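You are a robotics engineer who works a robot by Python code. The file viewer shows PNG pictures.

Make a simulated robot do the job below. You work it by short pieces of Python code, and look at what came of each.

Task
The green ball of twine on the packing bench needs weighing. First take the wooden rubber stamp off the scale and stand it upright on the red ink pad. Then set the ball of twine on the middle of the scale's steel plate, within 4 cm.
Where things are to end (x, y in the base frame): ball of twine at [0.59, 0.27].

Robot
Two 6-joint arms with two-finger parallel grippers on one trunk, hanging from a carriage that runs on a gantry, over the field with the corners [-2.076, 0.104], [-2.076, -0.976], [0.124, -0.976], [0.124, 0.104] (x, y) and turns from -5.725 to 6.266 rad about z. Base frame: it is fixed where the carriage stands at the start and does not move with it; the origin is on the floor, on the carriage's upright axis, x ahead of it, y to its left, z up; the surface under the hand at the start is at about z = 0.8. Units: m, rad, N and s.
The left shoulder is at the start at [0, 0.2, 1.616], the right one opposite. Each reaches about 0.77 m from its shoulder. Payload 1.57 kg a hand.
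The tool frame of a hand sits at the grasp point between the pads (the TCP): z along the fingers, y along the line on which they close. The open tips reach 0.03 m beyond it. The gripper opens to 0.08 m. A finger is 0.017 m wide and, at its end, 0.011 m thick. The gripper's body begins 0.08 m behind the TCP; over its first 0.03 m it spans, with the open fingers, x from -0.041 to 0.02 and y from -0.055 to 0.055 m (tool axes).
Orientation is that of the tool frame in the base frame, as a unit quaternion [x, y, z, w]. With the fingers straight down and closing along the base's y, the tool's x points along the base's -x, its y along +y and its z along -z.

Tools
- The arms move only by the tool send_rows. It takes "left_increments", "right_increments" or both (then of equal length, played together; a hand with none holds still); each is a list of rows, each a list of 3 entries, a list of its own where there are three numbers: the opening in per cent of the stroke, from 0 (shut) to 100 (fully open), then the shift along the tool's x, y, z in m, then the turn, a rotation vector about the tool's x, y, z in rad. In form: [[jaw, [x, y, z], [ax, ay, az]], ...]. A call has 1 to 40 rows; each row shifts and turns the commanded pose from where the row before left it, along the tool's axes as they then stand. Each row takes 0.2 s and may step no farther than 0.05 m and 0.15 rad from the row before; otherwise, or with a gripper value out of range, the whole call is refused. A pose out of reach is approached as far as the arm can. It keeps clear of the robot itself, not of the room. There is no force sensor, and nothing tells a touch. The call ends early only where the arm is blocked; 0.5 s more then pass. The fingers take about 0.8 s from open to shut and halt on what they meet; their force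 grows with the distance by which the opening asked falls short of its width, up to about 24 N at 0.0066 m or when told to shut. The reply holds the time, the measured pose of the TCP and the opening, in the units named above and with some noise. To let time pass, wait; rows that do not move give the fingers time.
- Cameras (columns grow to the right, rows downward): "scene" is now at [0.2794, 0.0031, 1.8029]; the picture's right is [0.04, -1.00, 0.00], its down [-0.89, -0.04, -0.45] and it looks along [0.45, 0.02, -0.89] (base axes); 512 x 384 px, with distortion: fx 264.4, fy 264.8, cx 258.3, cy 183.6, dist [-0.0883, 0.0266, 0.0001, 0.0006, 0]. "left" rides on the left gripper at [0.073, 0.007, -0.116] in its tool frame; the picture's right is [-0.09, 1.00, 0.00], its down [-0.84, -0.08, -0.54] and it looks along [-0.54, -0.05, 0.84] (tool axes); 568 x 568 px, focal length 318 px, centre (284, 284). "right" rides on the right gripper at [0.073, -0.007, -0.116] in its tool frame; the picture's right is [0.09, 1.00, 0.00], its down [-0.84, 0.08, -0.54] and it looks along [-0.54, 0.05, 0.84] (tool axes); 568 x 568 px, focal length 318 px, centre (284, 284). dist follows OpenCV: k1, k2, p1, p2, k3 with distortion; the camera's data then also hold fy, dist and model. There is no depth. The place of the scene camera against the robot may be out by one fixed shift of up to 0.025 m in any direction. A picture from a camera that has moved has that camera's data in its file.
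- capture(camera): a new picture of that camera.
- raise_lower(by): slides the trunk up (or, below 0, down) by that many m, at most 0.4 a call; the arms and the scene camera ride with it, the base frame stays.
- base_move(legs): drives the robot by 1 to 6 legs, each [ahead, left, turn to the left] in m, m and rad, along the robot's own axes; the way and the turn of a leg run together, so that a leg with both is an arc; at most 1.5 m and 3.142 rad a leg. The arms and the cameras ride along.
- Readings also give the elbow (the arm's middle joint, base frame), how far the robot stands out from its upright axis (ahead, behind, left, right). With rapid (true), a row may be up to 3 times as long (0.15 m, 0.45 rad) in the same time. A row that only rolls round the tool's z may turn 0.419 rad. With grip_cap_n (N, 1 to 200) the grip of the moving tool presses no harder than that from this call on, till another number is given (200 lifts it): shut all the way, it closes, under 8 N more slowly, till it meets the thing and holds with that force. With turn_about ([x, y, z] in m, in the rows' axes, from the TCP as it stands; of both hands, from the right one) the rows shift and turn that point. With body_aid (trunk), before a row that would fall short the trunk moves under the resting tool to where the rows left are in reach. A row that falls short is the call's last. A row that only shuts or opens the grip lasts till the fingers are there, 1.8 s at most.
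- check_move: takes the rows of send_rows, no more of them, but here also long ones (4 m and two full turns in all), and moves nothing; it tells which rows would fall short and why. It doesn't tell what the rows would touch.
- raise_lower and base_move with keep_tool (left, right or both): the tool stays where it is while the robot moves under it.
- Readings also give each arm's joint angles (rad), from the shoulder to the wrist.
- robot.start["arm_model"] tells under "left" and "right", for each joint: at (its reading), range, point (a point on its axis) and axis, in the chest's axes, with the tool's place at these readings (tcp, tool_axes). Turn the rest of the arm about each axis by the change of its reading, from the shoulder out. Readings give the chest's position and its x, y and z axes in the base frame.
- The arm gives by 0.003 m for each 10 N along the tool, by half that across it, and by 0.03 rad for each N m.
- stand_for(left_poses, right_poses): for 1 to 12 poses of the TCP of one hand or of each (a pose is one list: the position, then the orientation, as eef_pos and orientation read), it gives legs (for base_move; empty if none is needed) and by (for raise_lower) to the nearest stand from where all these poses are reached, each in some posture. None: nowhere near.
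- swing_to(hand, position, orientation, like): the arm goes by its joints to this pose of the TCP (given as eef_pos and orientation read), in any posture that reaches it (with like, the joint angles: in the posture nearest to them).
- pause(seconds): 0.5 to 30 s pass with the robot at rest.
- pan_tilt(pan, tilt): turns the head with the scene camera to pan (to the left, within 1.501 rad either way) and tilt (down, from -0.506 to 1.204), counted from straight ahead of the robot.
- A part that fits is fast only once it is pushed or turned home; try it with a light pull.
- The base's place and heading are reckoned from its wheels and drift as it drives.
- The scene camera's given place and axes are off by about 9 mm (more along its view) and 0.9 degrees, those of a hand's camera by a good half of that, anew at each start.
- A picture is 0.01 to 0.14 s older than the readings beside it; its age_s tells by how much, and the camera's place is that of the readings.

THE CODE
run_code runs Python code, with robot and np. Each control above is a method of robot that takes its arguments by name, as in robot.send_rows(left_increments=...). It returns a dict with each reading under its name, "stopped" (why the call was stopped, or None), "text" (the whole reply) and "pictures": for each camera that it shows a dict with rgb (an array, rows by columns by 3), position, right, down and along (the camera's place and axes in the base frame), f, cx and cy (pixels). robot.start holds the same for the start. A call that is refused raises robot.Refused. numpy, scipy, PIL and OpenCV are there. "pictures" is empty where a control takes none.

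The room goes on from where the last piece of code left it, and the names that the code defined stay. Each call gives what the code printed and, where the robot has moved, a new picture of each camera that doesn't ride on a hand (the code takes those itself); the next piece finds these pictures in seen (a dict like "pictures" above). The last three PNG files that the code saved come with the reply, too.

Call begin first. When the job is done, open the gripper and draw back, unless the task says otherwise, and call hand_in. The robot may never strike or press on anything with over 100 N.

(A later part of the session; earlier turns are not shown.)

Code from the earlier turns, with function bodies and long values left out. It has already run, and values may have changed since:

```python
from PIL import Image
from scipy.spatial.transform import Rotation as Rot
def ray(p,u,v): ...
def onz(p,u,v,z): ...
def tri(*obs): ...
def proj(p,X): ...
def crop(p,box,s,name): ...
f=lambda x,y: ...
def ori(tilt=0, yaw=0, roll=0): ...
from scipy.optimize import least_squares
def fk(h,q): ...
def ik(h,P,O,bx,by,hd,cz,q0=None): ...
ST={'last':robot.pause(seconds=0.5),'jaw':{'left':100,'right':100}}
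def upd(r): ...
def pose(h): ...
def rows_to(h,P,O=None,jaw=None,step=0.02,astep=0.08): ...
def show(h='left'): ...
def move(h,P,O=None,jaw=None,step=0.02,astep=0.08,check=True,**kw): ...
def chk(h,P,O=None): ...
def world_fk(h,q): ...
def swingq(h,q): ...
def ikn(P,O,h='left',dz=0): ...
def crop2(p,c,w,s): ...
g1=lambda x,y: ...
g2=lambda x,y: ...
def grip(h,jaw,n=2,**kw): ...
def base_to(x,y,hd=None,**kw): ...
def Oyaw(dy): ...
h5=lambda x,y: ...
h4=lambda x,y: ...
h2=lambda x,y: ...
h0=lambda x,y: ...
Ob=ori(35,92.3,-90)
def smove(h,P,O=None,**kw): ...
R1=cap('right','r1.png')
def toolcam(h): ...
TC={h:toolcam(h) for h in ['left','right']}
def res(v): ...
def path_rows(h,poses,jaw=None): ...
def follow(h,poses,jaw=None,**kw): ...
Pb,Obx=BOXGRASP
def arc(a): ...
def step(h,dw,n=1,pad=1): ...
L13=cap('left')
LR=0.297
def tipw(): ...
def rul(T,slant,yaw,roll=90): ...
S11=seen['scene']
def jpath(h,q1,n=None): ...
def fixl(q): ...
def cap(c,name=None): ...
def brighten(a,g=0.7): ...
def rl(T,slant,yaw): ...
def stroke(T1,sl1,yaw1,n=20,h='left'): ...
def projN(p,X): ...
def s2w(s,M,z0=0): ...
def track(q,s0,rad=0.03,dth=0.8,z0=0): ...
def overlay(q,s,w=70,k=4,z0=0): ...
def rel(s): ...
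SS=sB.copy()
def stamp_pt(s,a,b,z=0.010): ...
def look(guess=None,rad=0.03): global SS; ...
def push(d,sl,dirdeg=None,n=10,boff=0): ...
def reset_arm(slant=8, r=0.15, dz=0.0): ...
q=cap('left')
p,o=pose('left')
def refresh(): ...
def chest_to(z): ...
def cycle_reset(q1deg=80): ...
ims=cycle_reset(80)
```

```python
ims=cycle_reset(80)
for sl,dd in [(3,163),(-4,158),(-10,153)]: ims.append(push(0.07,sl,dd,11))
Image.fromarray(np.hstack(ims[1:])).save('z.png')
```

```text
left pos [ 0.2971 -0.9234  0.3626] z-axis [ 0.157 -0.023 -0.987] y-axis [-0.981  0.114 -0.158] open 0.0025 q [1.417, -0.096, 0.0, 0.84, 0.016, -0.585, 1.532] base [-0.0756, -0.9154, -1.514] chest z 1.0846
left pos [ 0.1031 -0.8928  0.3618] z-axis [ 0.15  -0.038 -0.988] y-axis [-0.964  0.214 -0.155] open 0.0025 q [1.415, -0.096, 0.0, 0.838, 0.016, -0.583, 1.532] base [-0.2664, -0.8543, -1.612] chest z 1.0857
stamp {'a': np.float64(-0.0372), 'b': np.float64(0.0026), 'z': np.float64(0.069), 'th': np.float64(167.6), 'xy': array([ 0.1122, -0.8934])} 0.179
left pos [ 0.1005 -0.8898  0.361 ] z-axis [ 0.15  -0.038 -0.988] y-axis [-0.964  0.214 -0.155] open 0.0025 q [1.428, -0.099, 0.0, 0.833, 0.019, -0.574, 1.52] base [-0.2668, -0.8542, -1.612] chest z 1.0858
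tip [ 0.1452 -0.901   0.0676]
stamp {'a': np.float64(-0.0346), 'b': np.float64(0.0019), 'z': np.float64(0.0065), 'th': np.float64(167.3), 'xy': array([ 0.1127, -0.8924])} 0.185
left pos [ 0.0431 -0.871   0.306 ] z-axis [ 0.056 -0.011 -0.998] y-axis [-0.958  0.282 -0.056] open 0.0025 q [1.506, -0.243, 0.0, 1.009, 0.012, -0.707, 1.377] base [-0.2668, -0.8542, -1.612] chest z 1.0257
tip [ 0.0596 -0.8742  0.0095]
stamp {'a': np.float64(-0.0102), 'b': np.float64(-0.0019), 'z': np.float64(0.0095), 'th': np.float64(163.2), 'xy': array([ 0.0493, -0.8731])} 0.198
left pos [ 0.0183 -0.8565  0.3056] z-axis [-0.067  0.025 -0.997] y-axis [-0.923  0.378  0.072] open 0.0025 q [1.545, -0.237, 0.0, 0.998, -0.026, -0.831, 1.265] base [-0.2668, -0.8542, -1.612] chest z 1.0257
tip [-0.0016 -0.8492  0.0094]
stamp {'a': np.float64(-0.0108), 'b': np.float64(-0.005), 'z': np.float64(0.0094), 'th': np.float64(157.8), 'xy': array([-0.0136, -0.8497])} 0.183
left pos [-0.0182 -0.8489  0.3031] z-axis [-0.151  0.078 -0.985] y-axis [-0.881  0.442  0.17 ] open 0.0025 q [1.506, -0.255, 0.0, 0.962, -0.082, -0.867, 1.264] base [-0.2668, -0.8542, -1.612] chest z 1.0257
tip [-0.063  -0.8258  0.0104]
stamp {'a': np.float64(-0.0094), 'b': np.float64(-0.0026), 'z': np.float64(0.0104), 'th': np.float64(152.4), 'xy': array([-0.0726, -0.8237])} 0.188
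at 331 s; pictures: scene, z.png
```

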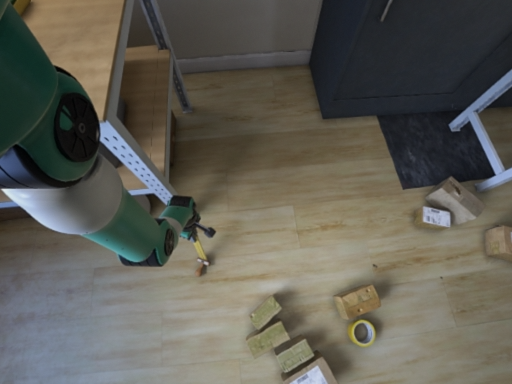

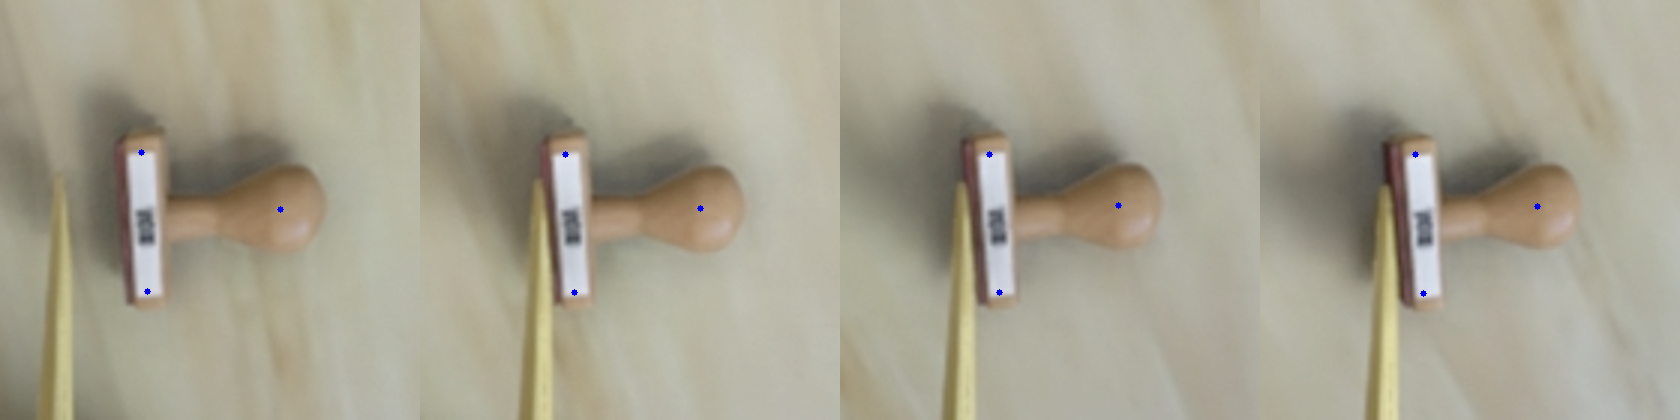

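```python
out=[]
for k in range(2):
    ims=cycle_reset(80)
    for sl,dd in [(3,150),(-4,150),(-10,150)]:
        ims.append(push(0.065,sl,dd,11))
        assert abs(rel(SS)['b'])<0.012
    out.append(ims[-1])
Image.fromarray(np.hstack(out)).save('z.png')
```

```text
left pos [ 0.1037 -0.8927  0.363 ] z-axis [ 0.147 -0.033 -0.989] y-axis [-0.966  0.212 -0.15 ] open 0.0025 q [1.405, -0.094, 0.0, 0.841, 0.003, -0.592, 1.557] base [-0.2668, -0.8542, -1.612] chest z 1.0841
left pos [-0.0804 -0.8189  0.3616] z-axis [ 0.136 -0.074 -0.988] y-axis [-0.877  0.455 -0.155] open 0.0025 q [1.405, -0.096, 0.0, 0.841, 0.005, -0.593, 1.555] base [-0.4267, -0.6801, -1.876] chest z 1.0842
stamp {'a': np.float64(-0.0381), 'b': np.float64(0.0009), 'z': np.float64(0.0682), 'th': np.float64(152.6), 'xy': array([-0.0737, -0.8219])} 0.172
left pos [-0.0858 -0.8167  0.3614] z-axis [ 0.135 -0.072 -0.988] y-axis [-0.877  0.456 -0.153] open 0.0025 q [1.403, -0.108, 0.0, 0.852, 0.003, -0.592, 1.559] base [-0.4268, -0.6799, -1.876] chest z 1.0842
tip [-0.0458 -0.8381  0.0679]
stamp {'a': np.float64(-0.0317), 'b': np.float64(0.0006), 'z': np.float64(0.01), 'th': np.float64(152.4), 'xy': array([-0.0738, -0.8227])} 0.178
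left pos [-0.1308 -0.7891  0.3065] z-axis [ 0.051 -0.024 -0.998] y-axis [-0.867  0.495 -0.056] open 0.0025 q [1.443, -0.223, 0.0, 0.988, 0.003, -0.709, 1.478] base [-0.4268, -0.6799, -1.876] chest z 1.0265
tip [-0.1157 -0.7961  0.01  ]
stamp {'a': np.float64(-0.0108), 'b': np.float64(-0.0046), 'z': np.float64(0.01), 'th': np.float64(149.9), 'xy': array([-0.1274, -0.7947])} 0.191
left pos [-0.1521 -0.7804  0.3051] z-axis [-0.063  0.029 -0.998] y-axis [-0.863  0.501  0.068] open 0.0025 q [1.428, -0.208, 0.0, 0.969, 0.0, -0.829, 1.492] base [-0.4268, -0.6799, -1.876] chest z 1.0265
tip [-0.1707 -0.7719  0.0088]
stamp {'a': np.float64(-0.0116), 'b': np.float64(0.0003), 'z': np.float64(0.0088), 'th': np.float64(149.8), 'xy': array([-0.1806, -0.7659])} 0.186
left pos [-0.1808 -0.7659  0.3011] z-axis [-0.153  0.093 -0.984] y-axis [-0.852  0.492  0.179] open 0.0025 q [1.393, -0.199, 0.0, 0.909, -0.017, -0.888, 1.538] base [-0.4268, -0.6799, -1.876] chest z 1.0265
tip [-0.2262 -0.7381  0.0089]
stamp {'a': np.float64(-0.0059), 'b': np.float64(-0.0024), 'z': np.float64(0.0089), 'th': np.float64(148.7), 'xy': array([-0.2325, -0.7371])} 0.185
left pos [-0.0812 -0.8225  0.3631] z-axis [ 0.143 -0.072 -0.987] y-axis [-0.873  0.46  -0.16 ] open 0.0025 q [1.386, -0.096, 0.0, 0.841, -0.007, -0.586, 1.58] base [-0.4268, -0.6799, -1.876] chest z 1.0844
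left pos [-0.2432 -0.7308  0.3628] z-axis [ 0.138 -0.08  -0.987] y-axis [-0.84   0.518 -0.16 ] open 0.0025 q [1.386, -0.096, 0.0, 0.841, -0.007, -0.586, 1.58] base [-0.5767, -0.567, -1.942] chest z 1.0847
stamp {'a': np.float64(-0.0394), 'b': np.float64(0.0017), 'z': np.float64(0.0692), 'th': np.float64(149.4), 'xy': array([-0.2362, -0.7327])} 0.168
left pos [-0.2476 -0.7275  0.3608] z-axis [ 0.135 -0.077 -0.988] y-axis [-0.849  0.505 -0.155] open 0.0025 q [1.395, -0.103, 0.0, 0.841, -0.009, -0.578, 1.588] base [-0.5769, -0.5669, -1.942] chest z 1.0847
tip [-0.2074 -0.7503  0.0674]
stamp {'a': np.float64(-0.0324), 'b': np.float64(-0.0019), 'z': np.float64(0.01), 'th': np.float64(148.7), 'xy': array([-0.2354, -0.7345])} 0.177
left pos [-0.2935 -0.7013  0.3057] z-axis [ 0.043 -0.031 -0.999] y-axis [-0.865  0.499 -0.053] open 0.0025 q [1.395, -0.206, 0.0, 0.953, 0.005, -0.693, 1.59] base [-0.5769, -0.5669, -1.942] chest z 1.0285
tip [-0.2807 -0.7104  0.0091]
stamp {'a': np.float64(-0.0101), 'b': np.float64(-0.0006), 'z': np.float64(0.0091), 'th': np.float64(149.0), 'xy': array([-0.2897, -0.7057])} 0.2
left pos [-0.3142 -0.691   0.3068] z-axis [-0.058  0.036 -0.998] y-axis [-0.865  0.498  0.068] open 0.0025 q [1.358, -0.199, 0.0, 0.949, 0.002, -0.817, 1.628] base [-0.5769, -0.5669, -1.942] chest z 1.0285
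tip [-0.3313 -0.6803  0.0105]
stamp {'a': np.float64(-0.0105), 'b': np.float64(0.0002), 'z': np.float64(0.0105), 'th': np.float64(150.6), 'xy': array([-0.3404, -0.675 ])} 0.186
left pos [-0.3417 -0.6746  0.2995] z-axis [-0.152  0.087 -0.985] y-axis [-0.854  0.49   0.175] open 0.0025 q [1.37, -0.175, 0.0, 0.859, 0.014, -0.86, 1.609] base [-0.5769, -0.5669, -1.942] chest z 1.0285
tip [-0.3868 -0.6487  0.0071]
stamp {'a': np.float64(-0.0071), 'b': np.float64(-0.0005), 'z': np.float64(0.0071), 'th': np.float64(149.9), 'xy': array([-0.3932, -0.6456])} 0.182
at 368 s; pictures: scene, z.png
```

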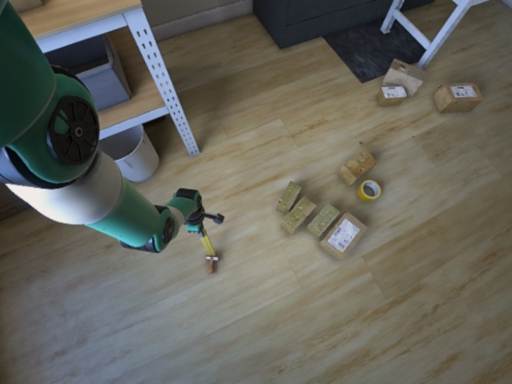

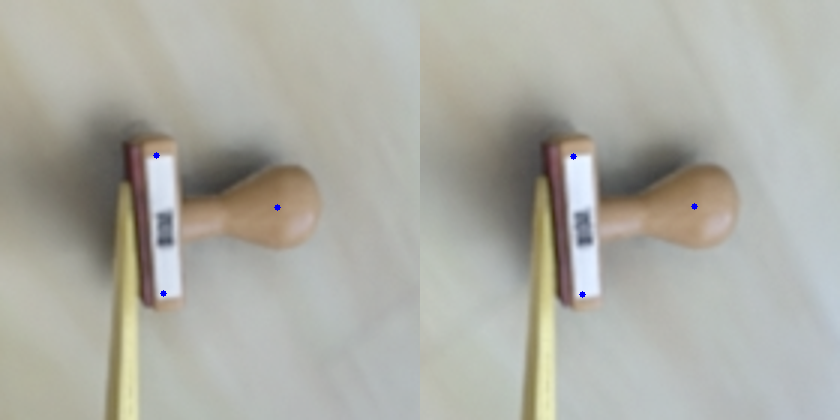

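```python
chest_to(1.35)
STAMP_FLOOR=SS.copy()
CZ=1.0034;DH=0.0445
def chestpose(Pc,Oc):
    r=ST['last'];A=np.array(r['chest axes']).T
    return A@np.array(Pc)+np.array(r['chest position']),Rot.from_matrix(A)*Oc
def left_c(s,z,slant,x=0.0):
    O=ori(slant,-90,-90);T=np.array([x,0.1996-s,z-CZ]);return T-O.apply([0,0,LR]),O
def right_c(gam,tilt,dz=0,s_edge=0.435):
    g=np.radians(gam);t=0.129*np.cos(g)-0.195*np.sin(g);z=0.195*np.cos(g)+0.129*np.sin(g)+0.002+dz
    O=ori(tilt,90,-90);H=np.array([0,0.1996-(s_edge-t),z-CZ]);return H-O.apply([0,0,DH]),O
for a in [(0.135,0.06,6),(0.135,0.008,6),(0.22,0.008,12),(0.28,0.012,17),(0.33,0.018,22)]:
    print('L',a,ik('left',*left_c(*a),0,0,0,0,q0=[-1.57,-0.1,0,0.9,0,-0.5,1.57]))
for a in [(33,-22,0.02),(33,-22),(25,-16),(15,-8),(4,0),(0,0),(4,-5)]:
    print('R',a,ik('right',*right_c(*a),0,0,0,0,q0=[-1.57,-0.1,0,0.7,0,-0.5,-1.57]))
```

```text
L (0.135, 0.06, 6) (array([-1.57, -0.49,  0.  ,  1.56,  0.  , -0.96,  1.57]), 0.0017)
L (0.135, 0.008, 6) (array([-1.57, -0.35,  0.  ,  1.2 ,  0.  , -0.74,  1.57]), 0.0)
L (0.22, 0.008, 12) (array([-1.57, -0.24,  0.  ,  1.08,  0.  , -0.62,  1.57]), 0.0)
L (0.28, 0.012, 17) (array([-1.57, -0.17,  0.  ,  0.97,  0.  , -0.5 ,  1.57]), 0.0)
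L (0.33, 0.018, 22) (array([-1.57, -0.11,  0.  ,  0.84,  0.  , -0.35,  1.57]), 0.0)
R (33, -22, 0.02) (array([-1.57, -0.29,  0.  ,  0.91, -0.  , -0.96, -1.57]), 0.0188)
R (33, -22) (array([-1.57, -0.22,  0.  ,  0.8 , -0.  , -0.96, -1.57]), 0.0005)
R (25, -16) (array([-1.57, -0.24,  0.  ,  0.88, -0.  , -0.92, -1.57]), 0.0)
R (15, -8) (array([-1.57, -0.22,  0.  ,  0.85, -0.  , -0.77, -1.57]), 0.0)
R (4, 0) (array([-1.57, -0.11,  0.  ,  0.59, -0.  , -0.48, -1.57]), 0.0)
R (0, 0) (array([-1.57,  0.06,  0.  ,  0.25, -0.  , -0.31, -1.57]), 0.0027)
R (4, -5) (array([-1.57, -0.01,  0.  ,  0.46, -0.  , -0.54, -1.57]), 0.0)
at 372 s; pictures: scene
```

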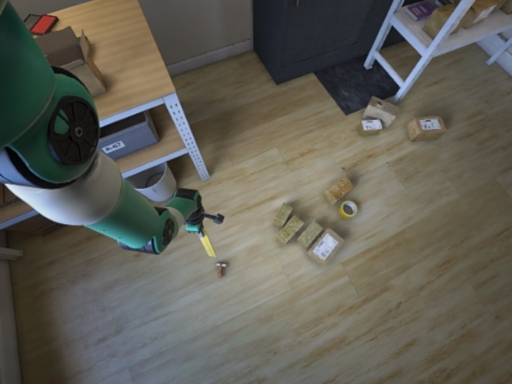

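```python
follow('left',jpath('left',[0,-0.35,0,1.2,0,-0.74,1.571],24))
follow('left',jpath('left',[-1.571,-0.35,0,1.2,0,-0.74,1.571],24))
swingq('right',[-0.8,-0.2,0,1.0,0,-0.6,-1.571])
follow('right',jpath('right',[-1.571,-0.11,0,0.62,0,-0.51,-1.571],20))
sw=[chestpose(*left_c(s,z,sl)) for s,z,sl in zip(np.linspace(0.135,0.335,20),np.linspace(0.008,0.016,20),np.linspace(6,22,20))]
print(robot.check_move(left_increments=path_rows('left',sw))['text'])
for g in [4,2,1]:
    print(g,robot.check_move(right_increments=path_rows('right',[chestpose(*right_c(g,0))]))['text'])
upd(robot.pan_tilt(pan=0,tilt=1.2))
```

```text
left pos [-0.4317 -0.7374  0.6473] z-axis [-0.039 -0.101 -0.994] y-axis [ 0.353  0.93  -0.108] open 0.0025 q [0.0, -0.353, 0.0, 1.203, 0.0, -0.744, 1.576] base [-0.5769, -0.5669, -1.942] chest z 1.3467
left pos [-0.4915 -0.6017  0.6477] z-axis [-0.099  0.036 -0.994] y-axis [ 0.923 -0.369 -0.106] open 0.0025 q [-1.578, -0.351, 0.0, 1.203, -0.003, -0.745, 1.571] base [-0.5769, -0.5669, -1.942] chest z 1.3467
to [-0.697 -0.642  0.635]
right pos [-0.6974 -0.6431  0.6364] z-axis [ 0.08  -0.178 -0.981] y-axis [-0.41   0.891 -0.195] open 0.0522 q [-0.81, -0.199, 0.0, 1.0, -0.007, -0.604, -1.557] base [-0.5769, -0.5669, -1.942] chest z 1.3467
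right pos [-0.683  -0.5251  0.5939] z-axis [ 0.004 -0.002 -1.   ] y-axis [-0.931  0.364 -0.004] open 0.0522 q [-1.6, -0.096, 0.0, 0.592, -0.005, -0.492, -1.532] base [-0.5769, -0.5669, -1.942] chest z 1.3467
every row is in reach
4 every row is in reach
2 every row is in reach
1 every row is in reach
at 391 s; pictures: scene
```

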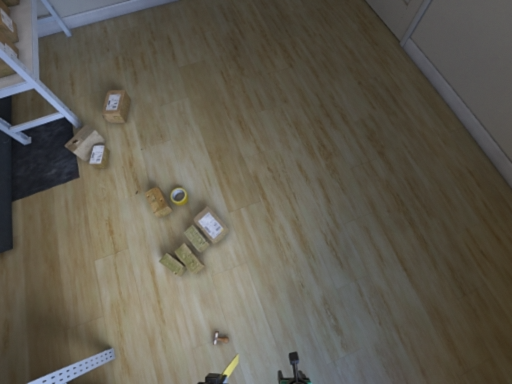

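```python
follow('left',jpath('left',[0,-0.35,0,1.2,0,-0.74,1.571],22))
swingq('right',[-0.6,-0.3,0,1.4,0,-0.75,-1.571])
swingq('right',[0,-0.3,0,2.05,0,-0.85,-1.571])
chest_to(1.633)
base_to(-0.55,-0.93,0)
base_to(-0.3,-0.93,90)
base_to(0.065,-0.928);refresh()
upd(robot.pan_tilt(pan=-0.5,tilt=1.2))
smove('right',[0.274,-0.66,1.09],Ob);refresh()
R20=cap('right')
Image.fromarray(np.hstack([R1['rgb'],R20['rgb']])).save('z.png')
```

```text
left pos [-0.4308 -0.7379  0.6453] z-axis [-0.04  -0.098 -0.994] y-axis [ 0.354  0.929 -0.106] open 0.0025 q [0.012, -0.349, 0.0, 1.194, 0.003, -0.738, 1.56] base [-0.5769, -0.5669, -1.942] chest z 1.3467
to [-0.716 -0.703  0.7  ]
right pos [-0.7162 -0.7027  0.6989] z-axis [ 0.078 -0.332 -0.94 ] y-axis [-0.216  0.915 -0.341] open 0.0522 q [-0.6, -0.3, 0.0, 1.4, 0.0, -0.75, -1.569] base [-0.5769, -0.5669, -1.942] chest z 1.3467
to [-0.893 -0.826  0.917]
right pos [-0.893  -0.8266  0.9173] z-axis [-0.282 -0.727 -0.626] y-axis [ 0.224  0.585 -0.78 ] open 0.0522 q [-0.002, -0.298, 0.0, 2.054, -0.005, -0.86, -1.567] base [-0.5769, -0.5669, -1.942] chest z 1.3467
left pos [-0.4463 -0.7286  0.9327] z-axis [ 0.106 -0.001 -0.994] y-axis [-0.994 -0.001 -0.106] open 0.0025 q [0.012, -0.351, 0.0, 1.199, 0.002, -0.742, 1.562] base [-0.5559, -0.9316, -0.001] chest z 1.6325
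left pos [-0.4995 -0.8205  0.9319] z-axis [ 0.002  0.106 -0.994] y-axis [ 0.008 -0.994 -0.106] open 0.0025 q [0.012, -0.351, 0.0, 1.199, 0.002, -0.742, 1.562] base [-0.2985, -0.9248, 1.572] chest z 1.6325
left pos [-0.1393 -0.8258  0.9322] z-axis [ 0.002  0.106 -0.994] y-axis [ 0.006 -0.994 -0.106] open 0.0025 q [0.012, -0.351, 0.0, 1.199, 0.002, -0.742, 1.562] base [0.0603, -0.9304, 1.574] chest z 1.6332
right pos [ 0.2744 -0.6599  1.0892] z-axis [-0.021  0.574 -0.819] y-axis [ 0.033 -0.818 -0.574] open 0.0522 q [0.122, -0.393, 0.0, 1.824, 0.124, -0.831, -1.789] base [0.0633, -0.9294, 1.569] chest z 1.6332
at 424 s; pictures: scene, z.png
```

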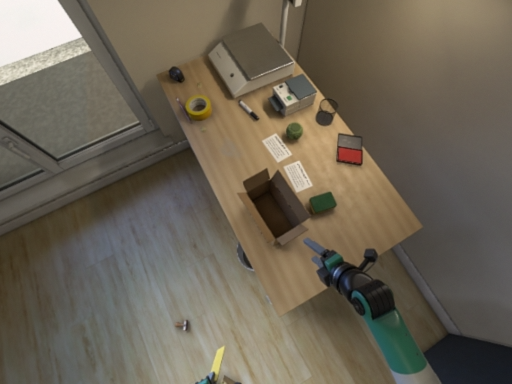

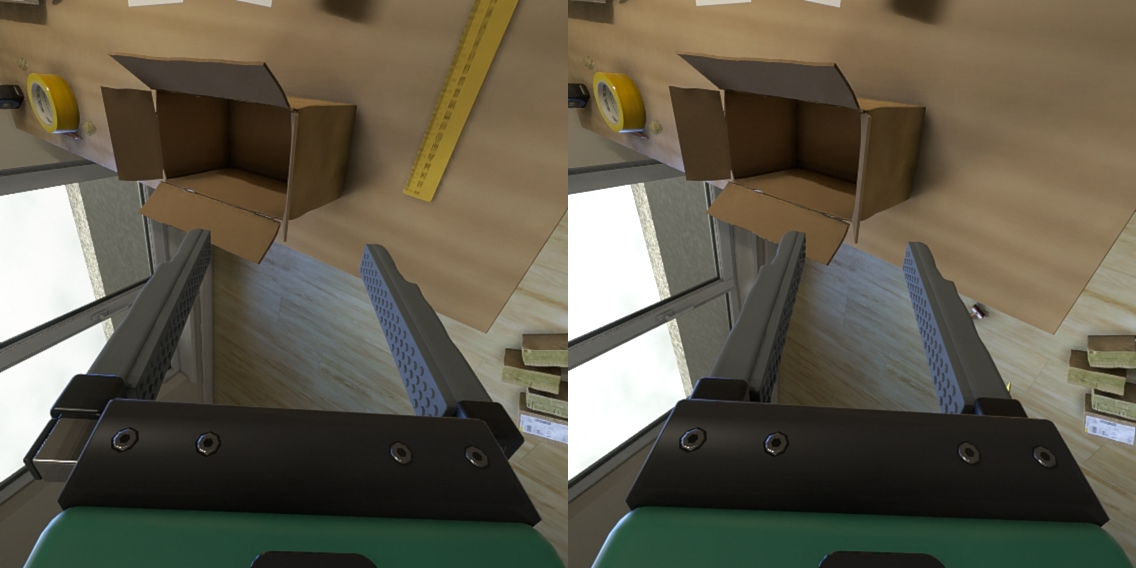

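```python
zt=Ob.apply([0,0,1]);Pb2=Pb-0.002*zt+[0,-0.0015,0]
upd(robot.raise_lower(by=-0.02))
smove('right',Pb2-0.05*zt,Ob,jaw=80)
smove('right',Pb2,Ob,step=0.012);refresh();show('right')
R21=cap('right')
grip('right',20,4);grip('right',0,5,grip_cap_n=200);refresh()
R22=cap('right');BOXGRASP2=(pose('right'),ST['last']['robot x, y, heading'],ST['last']['chest position'])
Image.fromarray(np.hstack([R21['rgb'],R22['rgb']])).save('z.png')
```

```text
right pos [ 0.2731 -0.611   1.0013] z-axis [-0.023  0.57  -0.821] y-axis [ 0.033 -0.82  -0.571] open 0.0641 q [0.086, -0.147, 0.0, 1.319, 0.131, -0.569, -1.784] base [0.0633, -0.9294, 1.569] chest z 1.6134
right pos [ 0.2715 -0.5807  0.9609] z-axis [-0.017  0.579 -0.815] y-axis [ 0.034 -0.814 -0.579] open 0.0641 q [0.065, 0.063, 0.0, 0.869, 0.176, -0.321, -1.826] base [0.0633, -0.9294, 1.569] chest z 1.6134
right pos [ 0.2714 -0.5806  0.9609] z-axis [-0.017  0.579 -0.815] y-axis [ 0.034 -0.814 -0.579] open 0.0641 q [0.063, 0.063, 0.0, 0.869, 0.175, -0.319, -1.824] base [0.0633, -0.9294, 1.569] chest z 1.6134
right pos [ 0.2714 -0.5806  0.9609] z-axis [-0.017  0.579 -0.815] y-axis [ 0.034 -0.814 -0.579] open 0.0163 q [0.063, 0.063, 0.0, 0.867, 0.175, -0.319, -1.824] base [0.0633, -0.9294, 1.569] chest z 1.6134
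right pos [ 0.2714 -0.5804  0.9614] z-axis [-0.016  0.582 -0.813] y-axis [ 0.037 -0.812 -0.583] open 0.002 q [0.063, 0.061, 0.0, 0.873, 0.173, -0.319, -1.822] base [0.0633, -0.9294, 1.569] chest z 1.6134
at 434 s; pictures: scene, z.png
```

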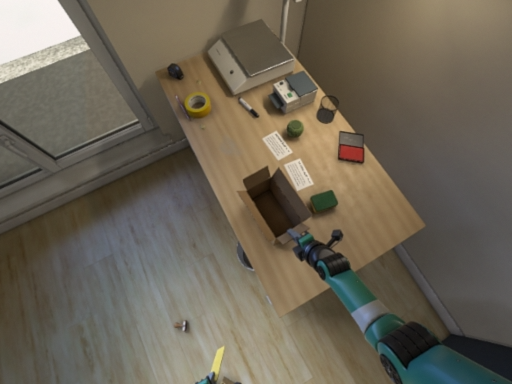

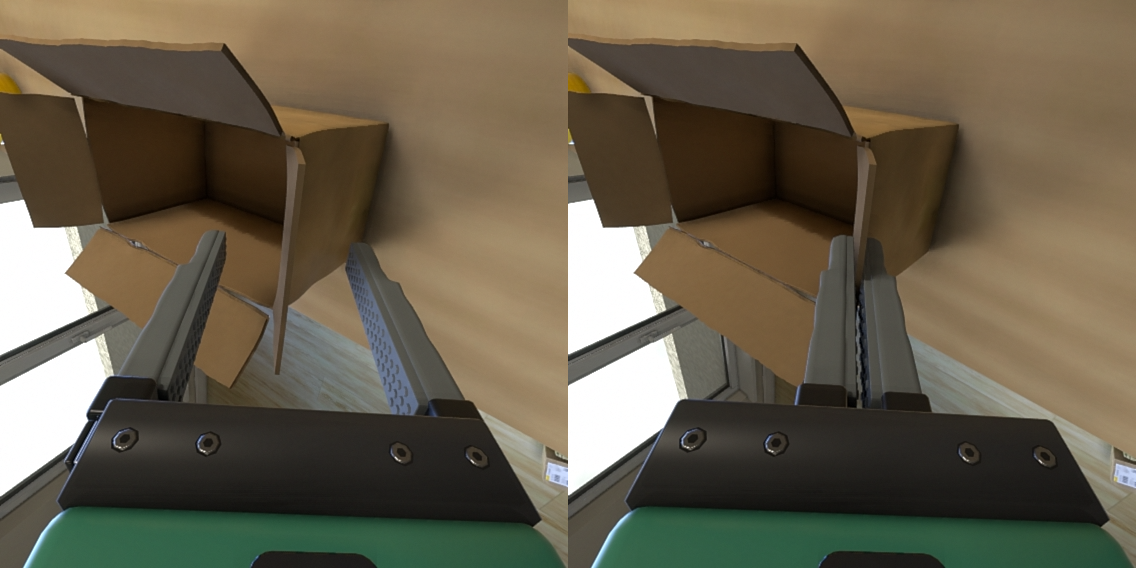

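```python
Pb,Obx=pose('right')
upd(robot.raise_lower(by=0.02,keep_tool='right'));refresh()
follow('right',[(arc(a),Obx) for a in np.linspace(56.5,11,24)[1:]])
smove('right',arc(11)+[0,-0.03,0.035],Obx,step=0.008)
upd(robot.pause(seconds=3));R23=cap('right')
upd(robot.pause(seconds=15));R24=cap('right');show('right')
Image.fromarray(np.hstack([R23['rgb'],R24['rgb']])).save('z.png')
```

```text
right pos [ 0.2633 -0.4298  1.0627] z-axis [-0.018  0.582 -0.813] y-axis [ 0.036 -0.812 -0.583] open 0.0019 q [0.017, 0.51, 0.0, 0.583, 0.065, -0.471, -1.679] base [0.0633, -0.9294, 1.569] chest z 1.6319
right pos [ 0.2647 -0.461   1.0954] z-axis [-0.019  0.577 -0.816] y-axis [ 0.034 -0.816 -0.577] open 0.002 q [0.024, 0.269, 0.0, 1.147, 0.047, -0.801, -1.658] base [0.0633, -0.9294, 1.569] chest z 1.6318
right pos [ 0.2646 -0.461   1.0953] z-axis [-0.019  0.577 -0.816] y-axis [ 0.034 -0.816 -0.577] open 0.002 q [0.024, 0.269, 0.0, 1.147, 0.047, -0.801, -1.658] base [0.0633, -0.9294, 1.569] chest z 1.6318
at 461 s; pictures: scene, z.png
```

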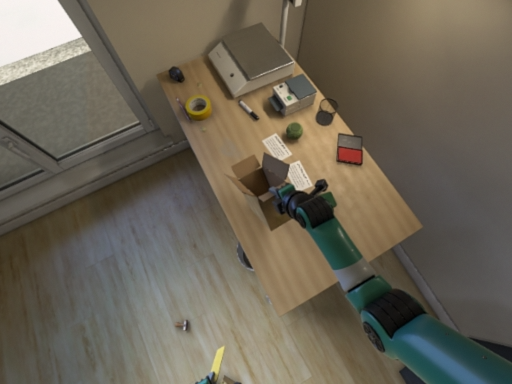

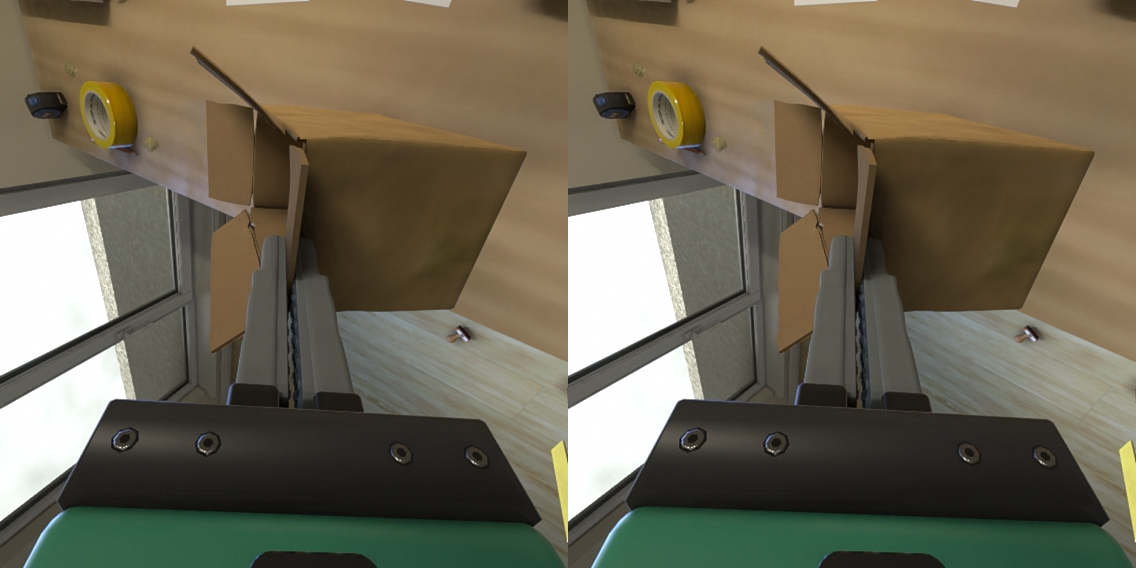

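```python
base_to(0.0,-0.929);show('right')
assert ST['last']['right_opening']>0.001
base_to(-0.45,-0.93);show('right')
follow('right',jpath('right',[0,-0.28,0,0.92,0,-0.85,-1.571],34))
follow('right',jpath('right',[-1.571,-0.28,0,0.92,0,-0.85,-1.571],34))
base_to(-0.418,-0.631,240);refresh()
R25=cap('right');L25=cap('left')
upd(robot.pan_tilt(pan=0,tilt=1.2))
Image.fromarray(np.hstack([L25['rgb'],R25['rgb']])).save('z.png')
```

```text
left pos [-0.2012 -0.825   0.9319] z-axis [-0.     0.106 -0.994] y-axis [ 0.006 -0.994 -0.106] open 0.0025 q [0.012, -0.353, 0.0, 1.204, 0.002, -0.745, 1.564] base [-0.002, -0.9291, 1.572] chest z 1.6321
right pos [ 0.2024 -0.4616  1.0961] z-axis [-0.019  0.577 -0.816] y-axis [ 0.034 -0.816 -0.577] open 0.002 q [0.024, 0.269, 0.0, 1.147, 0.047, -0.801, -1.658] base [-0.002, -0.9291, 1.572] chest z 1.6321
left pos [-0.6514 -0.826   0.9317] z-axis [-0.001  0.106 -0.994] y-axis [ 0.01  -0.994 -0.106] open 0.0025 q [0.01, -0.353, 0.0, 1.204, 0.002, -0.745, 1.564] base [-0.4467, -0.9332, 1.58] chest z 1.6322
right pos [-0.2489 -0.4615  1.0959] z-axis [-0.024  0.575 -0.817] y-axis [ 0.036 -0.817 -0.576] open 0.002 q [0.024, 0.269, 0.0, 1.147, 0.049, -0.801, -1.66] base [-0.4467, -0.9332, 1.58] chest z 1.6322
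right pos [-0.25   -0.9161  0.9014] z-axis [ 0.002 -0.201 -0.98 ] y-axis [-0.    -0.98   0.201] open 0.002 q [0.019, -0.279, 0.0, 0.913, -0.007, -0.836, -1.583] base [-0.4472, -0.9332, 1.58] chest z 1.6322
right pos [-0.2646 -0.9313  0.9042] z-axis [ 0.208 -0.005 -0.978] y-axis [0.978 0.008 0.208] open 0.002 q [-1.564, -0.291, 0.0, 0.937, 0.005, -0.855, -1.587] base [-0.4472, -0.9332, 1.58] chest z 1.6322
left pos [-0.3025 -0.8221  0.933 ] z-axis [-0.054 -0.093 -0.994] y-axis [ 0.491  0.864 -0.108] open 0.0025 q [0.012, -0.353, 0.0, 1.204, 0.002, -0.745, 1.562] base [-0.4238, -0.6293, -2.093] chest z 1.632
at 490 s; pictures: scene, z.png
```

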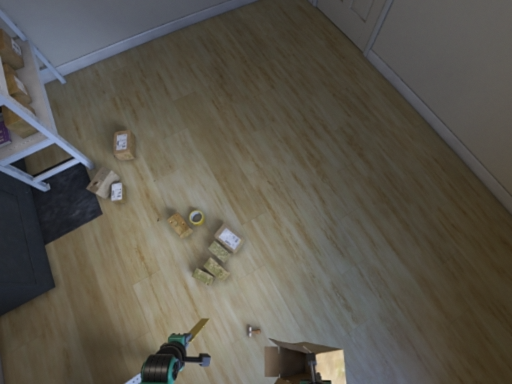

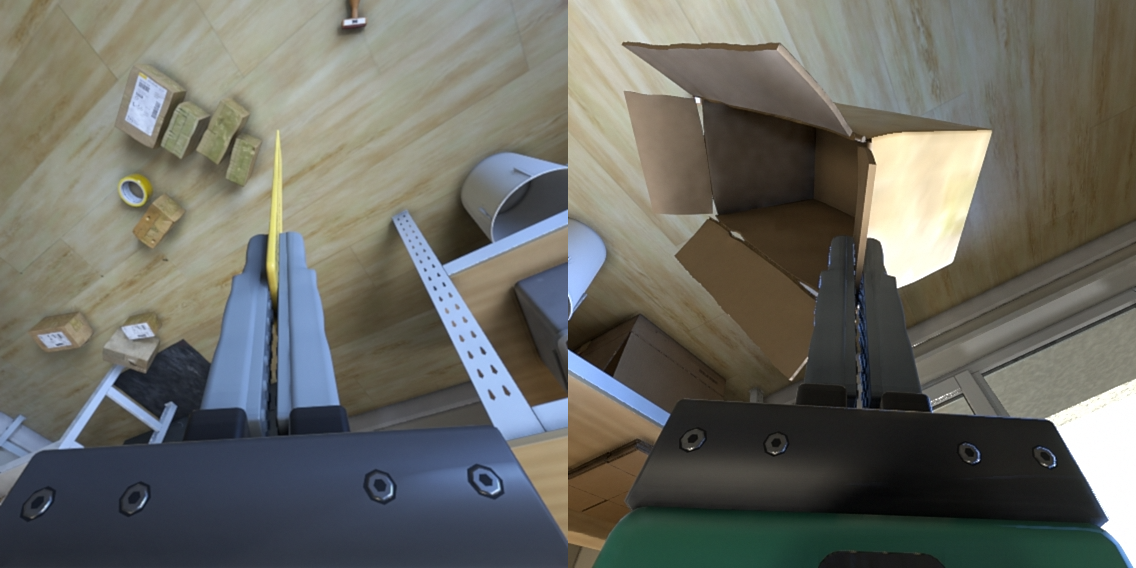

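```python
def boxfit(q,obs):
    def res(v):
        xp,xm,y0,zh,ph=v;H,L=0.1287,0.195;out=[]
        for X,uv in zip([(xp,y0+H*np.sin(ph),zh+H*np.cos(ph)),(xm,y0+H*np.sin(ph),zh+H*np.cos(ph)),(xp,y0-L*np.cos(ph),zh+L*np.sin(ph)),(xm,y0-L*np.cos(ph),zh+L*np.sin(ph)),(xp,y0,zh)],obs):
            out+=list(proj(TC['right'],X)-uv)
        return out
    s=least_squares(res,[0.05,-0.05,0,0.045,0.8]);print(s.x[:4].round(4),np.degrees(s.x[4]).round(1),np.abs(s.fun).max())
boxfit(R25,[(423,130),(385,263),(132,98),(148,214),(298,140)])
follow('left',jpath('left',[-1.571,-0.35,0,1.2,0,-0.74,1.571],26))
chest_to(1.35);chest_to(1.11);refresh();show();show('right')
SS=STAMP_FLOOR.copy()
im=look(rad=0.04);L26=cap('left');R26=cap('right')
def tochest(X):
    r=ST['last'];return np.array(r['chest axes'])@(np.array(X)-np.array(r['chest position']))
print('stamp in chest',tochest([SS[0],SS[1],0]),'heading',ST['last']['robot x, y, heading'],'tip',tochest(tipw()))
Image.fromarray(np.hstack([L26['rgb'],R26['rgb']])).save('z.png')
```

```text
[ 0.049  -0.0556  0.0022  0.0456] 46.9 3.07562870666834
left pos [-0.3402 -0.6757  0.9344] z-axis [-0.094  0.059 -0.994] y-axis [ 0.86  -0.497 -0.111] open 0.0025 q [-1.553, -0.356, 0.0, 1.213, 0.009, -0.749, 1.548] base [-0.4237, -0.6288, -2.093] chest z 1.632
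left pos [-0.3414 -0.6763  0.4115] z-axis [-0.094  0.059 -0.994] y-axis [ 0.86  -0.497 -0.111] open 0.0025 q [-1.557, -0.351, 0.0, 1.199, 0.009, -0.738, 1.55] base [-0.4237, -0.6288, -2.093] chest z 1.1121
right pos [-0.5823 -0.5365  0.383 ] z-axis [-0.178  0.108 -0.978] y-axis [-0.85   0.483  0.208] open 0.002 q [-1.562, -0.284, 0.0, 0.92, 0.005, -0.845, -1.588] base [-0.4237, -0.6288, -2.093] chest z 1.1121
stamp {'a': np.float64(-0.0294), 'b': np.float64(-0.0077), 'z': np.float64(0.1163), 'th': np.float64(150.4), 'xy': array([-0.3987, -0.651 ])} 0.164
stamp in chest [ 0.00684909  0.03088315 -1.1121    ] heading [-0.4237, -0.6288, -2.093] tip [-9.88301320e-04  6.02808296e-02 -9.95772816e-01]
at 504 s; pictures: scene, z.png
```

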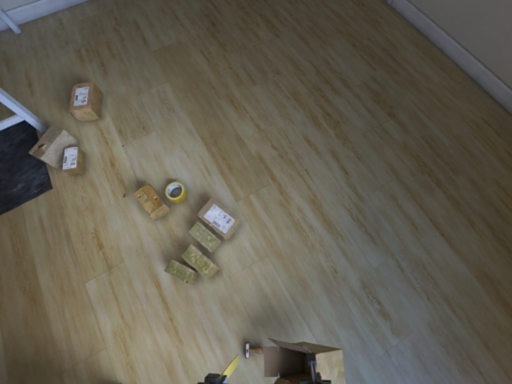

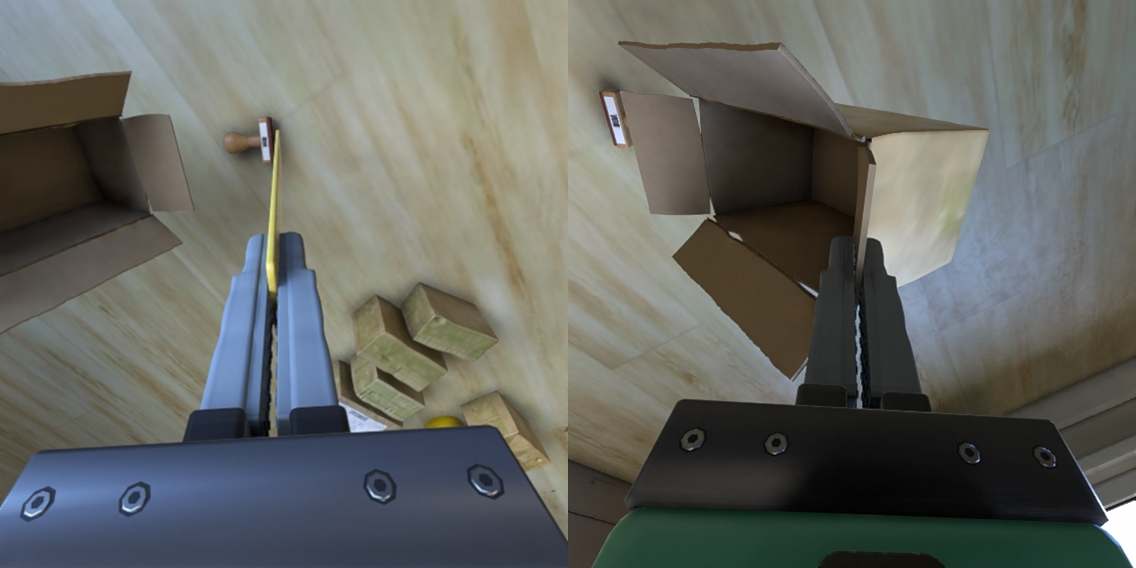

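```python
DH=0.0452
upd(robot.base_move(legs=[[0.008,0,0]]));refresh()
look(rad=0.02);print('stamp in chest',tochest([SS[0],SS[1],0]),'right tcp',tochest(pose('right')[0]))
P,O=chestpose(*right_c(31,-17,0.006));print(ikn(P,O,'right'))
smove('right',P,O,step=0.006,astep=0.03);refresh()
P,O=chestpose(*left_c(0.133,0.012,6))
smove('left',P,O,step=0.006,astep=0.03);refresh()
chest_to(1.03);refresh();show();show('right');print(tipw())
L27=cap('left');R27=cap('right')
Image.fromarray(np.hstack([L27['rgb'],R27['rgb']])).save('z.png')
```

```text
stamp {'a': np.float64(-0.0304), 'b': np.float64(-0.0009), 'z': np.float64(0.1156), 'th': np.float64(150.6), 'xy': array([-0.398 , -0.6511])} 0.162
stamp in chest [-8.82187491e-04  3.28617175e-02 -1.11120000e+00] right tcp [-0.00104875 -0.18468227 -0.7297    ]
(array([-1.57, -0.33,  0.  ,  0.99, -0.  , -0.96, -1.57]), 0.0001)
right pos [-0.6114 -0.5305  0.3923] z-axis [-0.252  0.142 -0.957] y-axis [-0.83   0.476  0.289] open 0.002 q [-1.574, -0.333, 0.0, 0.998, -0.002, -0.956, -1.567] base [-0.4233, -0.6377, -2.091] chest z 1.1112
left pos [-0.3424 -0.6846  0.4163] z-axis [-0.088  0.048 -0.995] y-axis [ 0.861 -0.498 -0.1  ] open 0.0025 q [-1.574, -0.365, 0.0, 1.237, -0.005, -0.771, 1.576] base [-0.4233, -0.6377, -2.091] chest z 1.1112
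left pos [-0.3439 -0.6844  0.334 ] z-axis [-0.088  0.048 -0.995] y-axis [ 0.861 -0.498 -0.1  ] open 0.0025 q [-1.567, -0.365, 0.0, 1.237, -0.003, -0.773, 1.567] base [-0.4233, -0.6377, -2.091] chest z 1.0308
right pos [-0.6103 -0.5296  0.3117] z-axis [-0.252  0.142 -0.957] y-axis [-0.83   0.476  0.289] open 0.002 q [-1.571, -0.333, 0.0, 0.998, -0.002, -0.958, -1.571] base [-0.4233, -0.6377, -2.091] chest z 1.0308
[-0.37001102 -0.67000914  0.03850022]
at 511 s; pictures: scene, z.png
```

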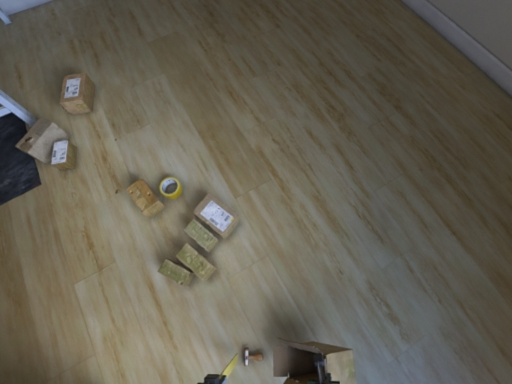

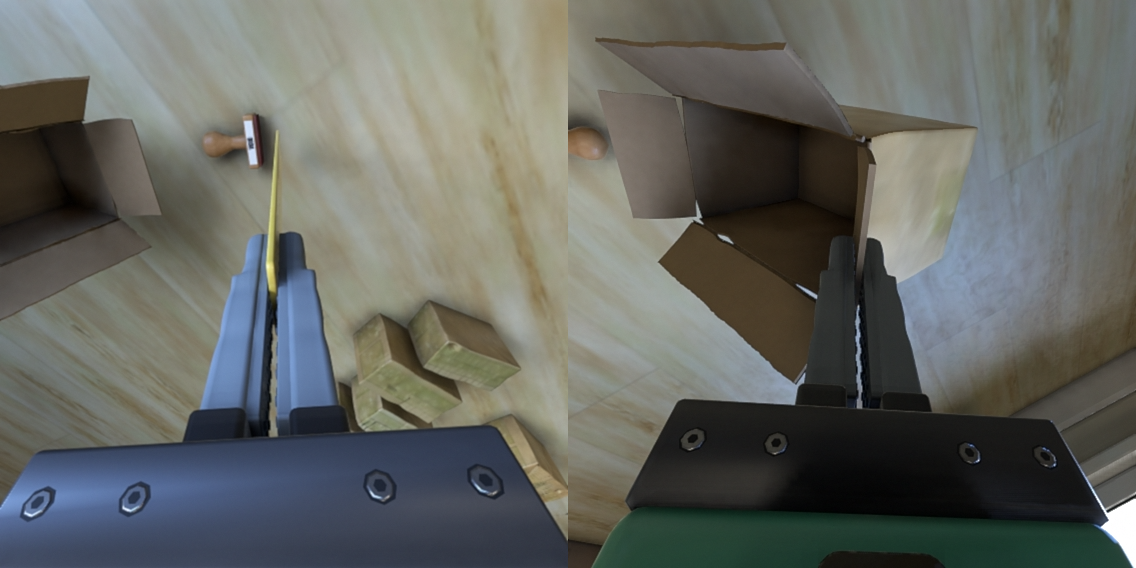

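```python
chest_to(1.0034);refresh();print(ST['last']['chest position'],ST['last']['trunk travel left (down, up)'],tipw())
CZ=ST['last']['chest position'][2]
gs=np.linspace(30,4,26);ts=np.interp(gs,[4,30],[0,-16.5])
follow('right',[chestpose(*right_c(g,t,0.001)) for g,t in list(zip(gs,ts))[:14]]);refresh()
R28=cap('right');L28=cap('left')
Image.fromarray(np.hstack([L28['rgb'],R28['rgb']])).save('z.png')
print(gs[13],ts[13],pose('right')[0])
```

```text
[-0.4257, -0.6359, 1.0031] [-0.002, 0.634] [-0.37081673 -0.6710219   0.01164984]
right pos [-0.5642 -0.5557  0.276 ] z-axis [-0.123  0.07  -0.99 ] y-axis [-0.855  0.499  0.141] open 0.002 q [-1.585, -0.274, 0.0, 0.953, -0.002, -0.82, -1.55] base [-0.4233, -0.6377, -2.091] chest z 1.0034
16.48 -7.92 [-0.5642 -0.5558  0.276 ]
at 516 s; pictures: scene, z.png
```

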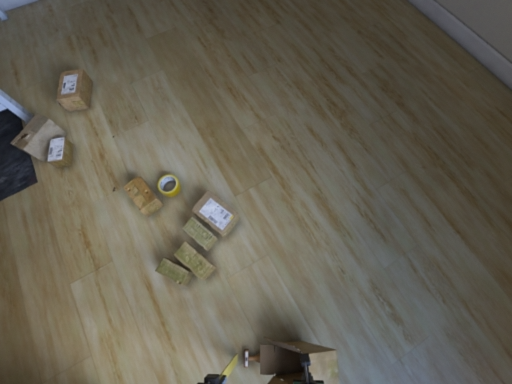

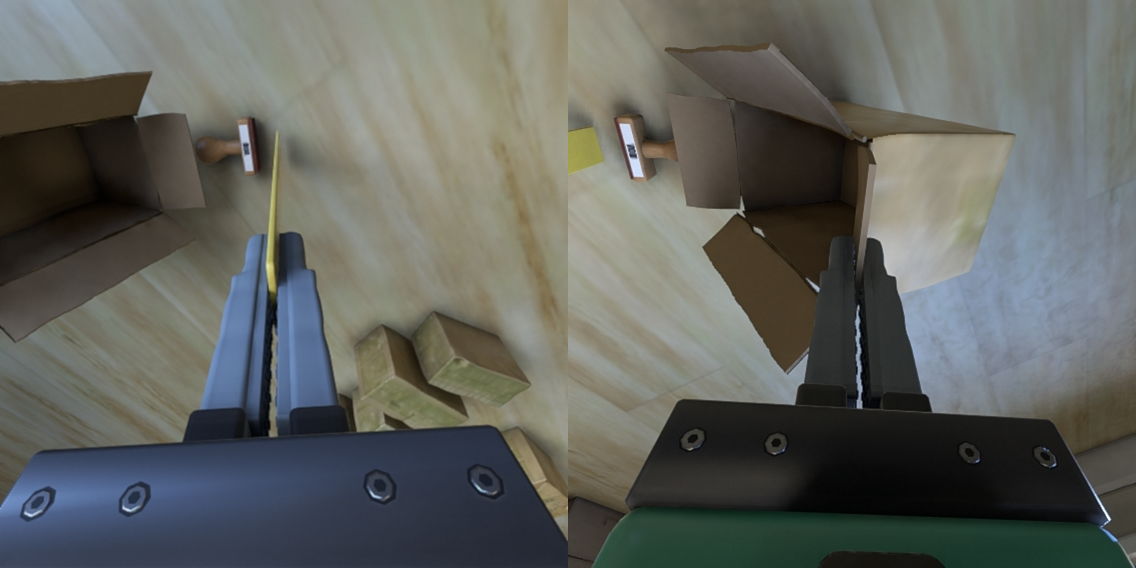

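```python
boxfit(R27,[(408,127),(374,255),(112,97),(132,216),(298,140)])
boxfit(R28,[(447,134),(402,272),(162,99),(175,208),(298,140)])
def boxstate(ph):
    p,o=pose('right');ph=np.radians(ph);H,L=0.1287,0.195
    hinge=np.array([-0.003,0.002,DH]);edge=hinge+[0,H*np.sin(ph)-L*np.cos(ph),H*np.cos(ph)+L*np.sin(ph)]
    for n,X in (('hinge',hinge),('edge',edge)):
        W=p+o.apply(X);c=tochest(W);print(n,'s',round(0.1996-c[1],4),'x',round(c[0],4),'z',round(W[2],4))
boxstate(54);print(chestpose(*right_c(gs[13],ts[13],0.001))[0])
```

```text
[ 0.0488 -0.0542  0.0024  0.0479] 41.9 3.337790728650731
[ 0.0494 -0.0545  0.002   0.0445] 54.8 3.4370874610370095
hinge s 0.3678 x -0.0027 z 0.2315
edge s 0.3904 x -0.0023 z -0.001
[-0.56493104 -0.55514139  0.27153675]
at 516 s; pictures: none, as the robot has not moved
```

```python
smove('right',*chestpose(*right_c(30,-14,0.001)),step=0.005,astep=0.03);refresh()
smove('right',*chestpose(*right_c(30,-14,-0.001)),step=0.005,astep=0.03);refresh()
print(pose('right')[0],chestpose(*right_c(30,-14,-0.001))[0])
gs=np.linspace(29,16,12);ts=np.interp(gs,[4,30],[0,-14])
follow('right',[chestpose(*right_c(g,t,-0.003)) for g,t in zip(gs,ts)]);refresh()
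print(pose('right')[0],chestpose(*right_c(gs[-1],ts[-1],-0.003))[0])
R28=cap('right');L28=cap('left')
Image.fromarray(np.hstack([L28['rgb'],R28['rgb']])).save('z.png')
```

```text
right pos [-0.6104 -0.5293  0.2771] z-axis [-0.202  0.124 -0.971] y-axis [-0.841  0.486  0.237] open 0.002 q [-1.573, -0.335, 0.0, 0.948, 0.007, -0.85, -1.574] base [-0.4233, -0.6377, -2.091] chest z 1.002
right pos [-0.6066 -0.5322  0.2747] z-axis [-0.216  0.117 -0.969] y-axis [-0.844  0.476  0.246] open 0.002 q [-1.604, -0.319, 0.0, 0.935, 0.005, -0.864, -1.55] base [-0.4233, -0.6377, -2.091] chest z 1.002
[-0.6066 -0.5321  0.2747] [-0.60817976 -0.53154427  0.27713232]
right pos [-0.5601 -0.5585  0.2749] z-axis [-0.088  0.053 -0.995] y-axis [-0.858  0.504  0.103] open 0.002 q [-1.571, -0.283, 0.0, 0.949, 0.0, -0.77, -1.564] base [-0.4233, -0.6377, -2.091] chest z 1.003
[-0.5604 -0.5585  0.2749] [-0.56347656 -0.55592449  0.26673609]
at 525 s; pictures: scene, z.png
```

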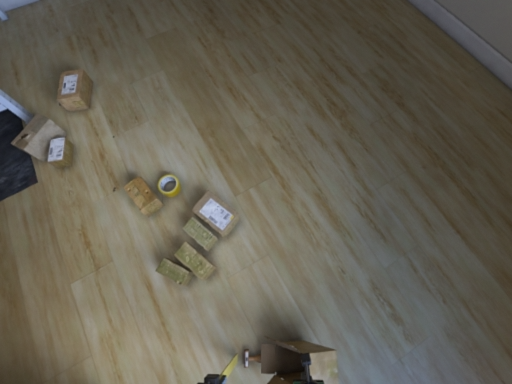

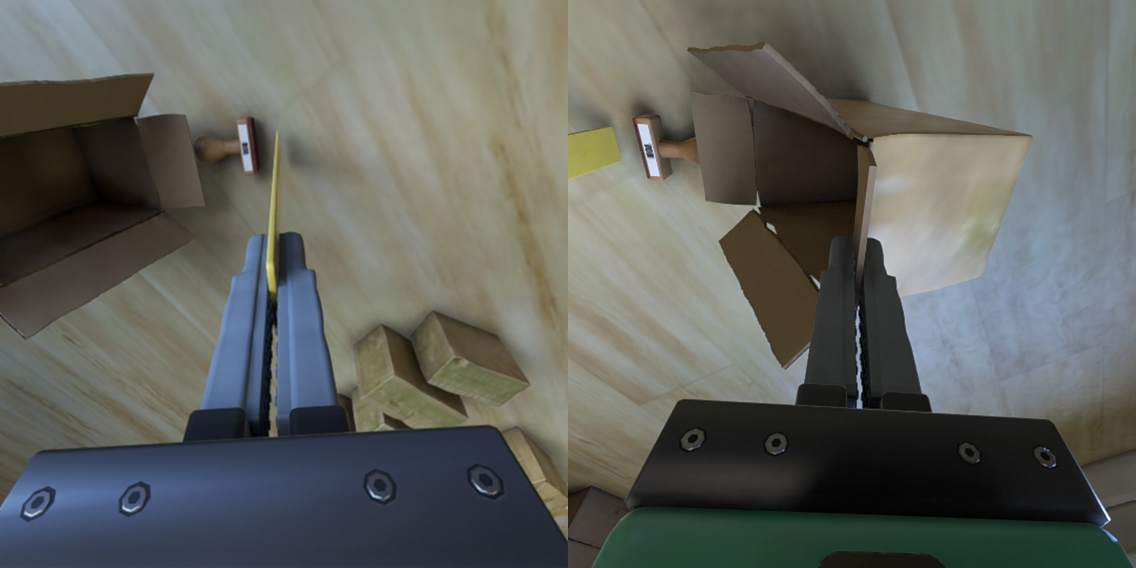

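```python
print(ST['last']['text'])
a=tochest(pose('right')[0])
upd(robot.raise_lower(by=0.03));refresh();show('right')
b=tochest(pose('right')[0]);print(a,b,right_c(gs[-1],ts[-1],-0.003)[0])
R29=cap('right');L29=cap('left')
Image.fromarray(np.hstack([L29['rgb'],R29['rgb']])).save('z.png')
```

```text
clock: 525.0
left_eef_pos: [-0.3434, -0.6836, 0.3068]
left_orientation: [0.865, 0.499, -0.026, -0.042]
left_opening: 0.0025
left_joint angles: [-1.569, -0.361, 0.0, 1.23, -0.005, -0.77, 1.571]
left_elbow: [-0.1871, -0.7721, 0.7097]
right_eef_pos: [-0.5604, -0.5585, 0.2749]
right_orientation: [-0.496, 0.867, 0.044, -0.026]
right_opening: 0.0019
right_joint angles: [-1.571, -0.283, 0.0, 0.949, 0.0, -0.768, -1.564]
right_elbow: [-0.6442, -0.5125, 0.7013]
trunk travel left (down, up): [-0.002, 0.634]
robot x, y, heading: [-0.4233, -0.6377, -2.091]
stands out: [0.285, 0.098, 0.339, 0.314]
chest position: [-0.4253, -0.6359, 1.003]
chest axes: [[-0.4992, -0.8665, -0.0004], [0.8665, -0.4992, 0.0005], [-0.0007, -0.0001, 1.0]]
head pan, tilt: [-0.002, 1.201]
right pos [-0.5659 -0.5555  0.297 ] z-axis [-0.097  0.052 -0.994] y-axis [-0.859  0.499  0.11 ] open 0.002 q [-1.573, -0.258, 0.0, 0.874, 0.0, -0.728, -1.564] base [-0.4233, -0.6377, -2.091] chest z 1.0337
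[ 6.6606000e-04 -1.5606628e-01 -7.2801317e-01] [-4.9534000e-04 -1.6220483e-01 -7.3670000e-01] [ 8.48443754e-19 -1.60059888e-01 -7.36183878e-01]
at 527 s; pictures: scene, z.png
```

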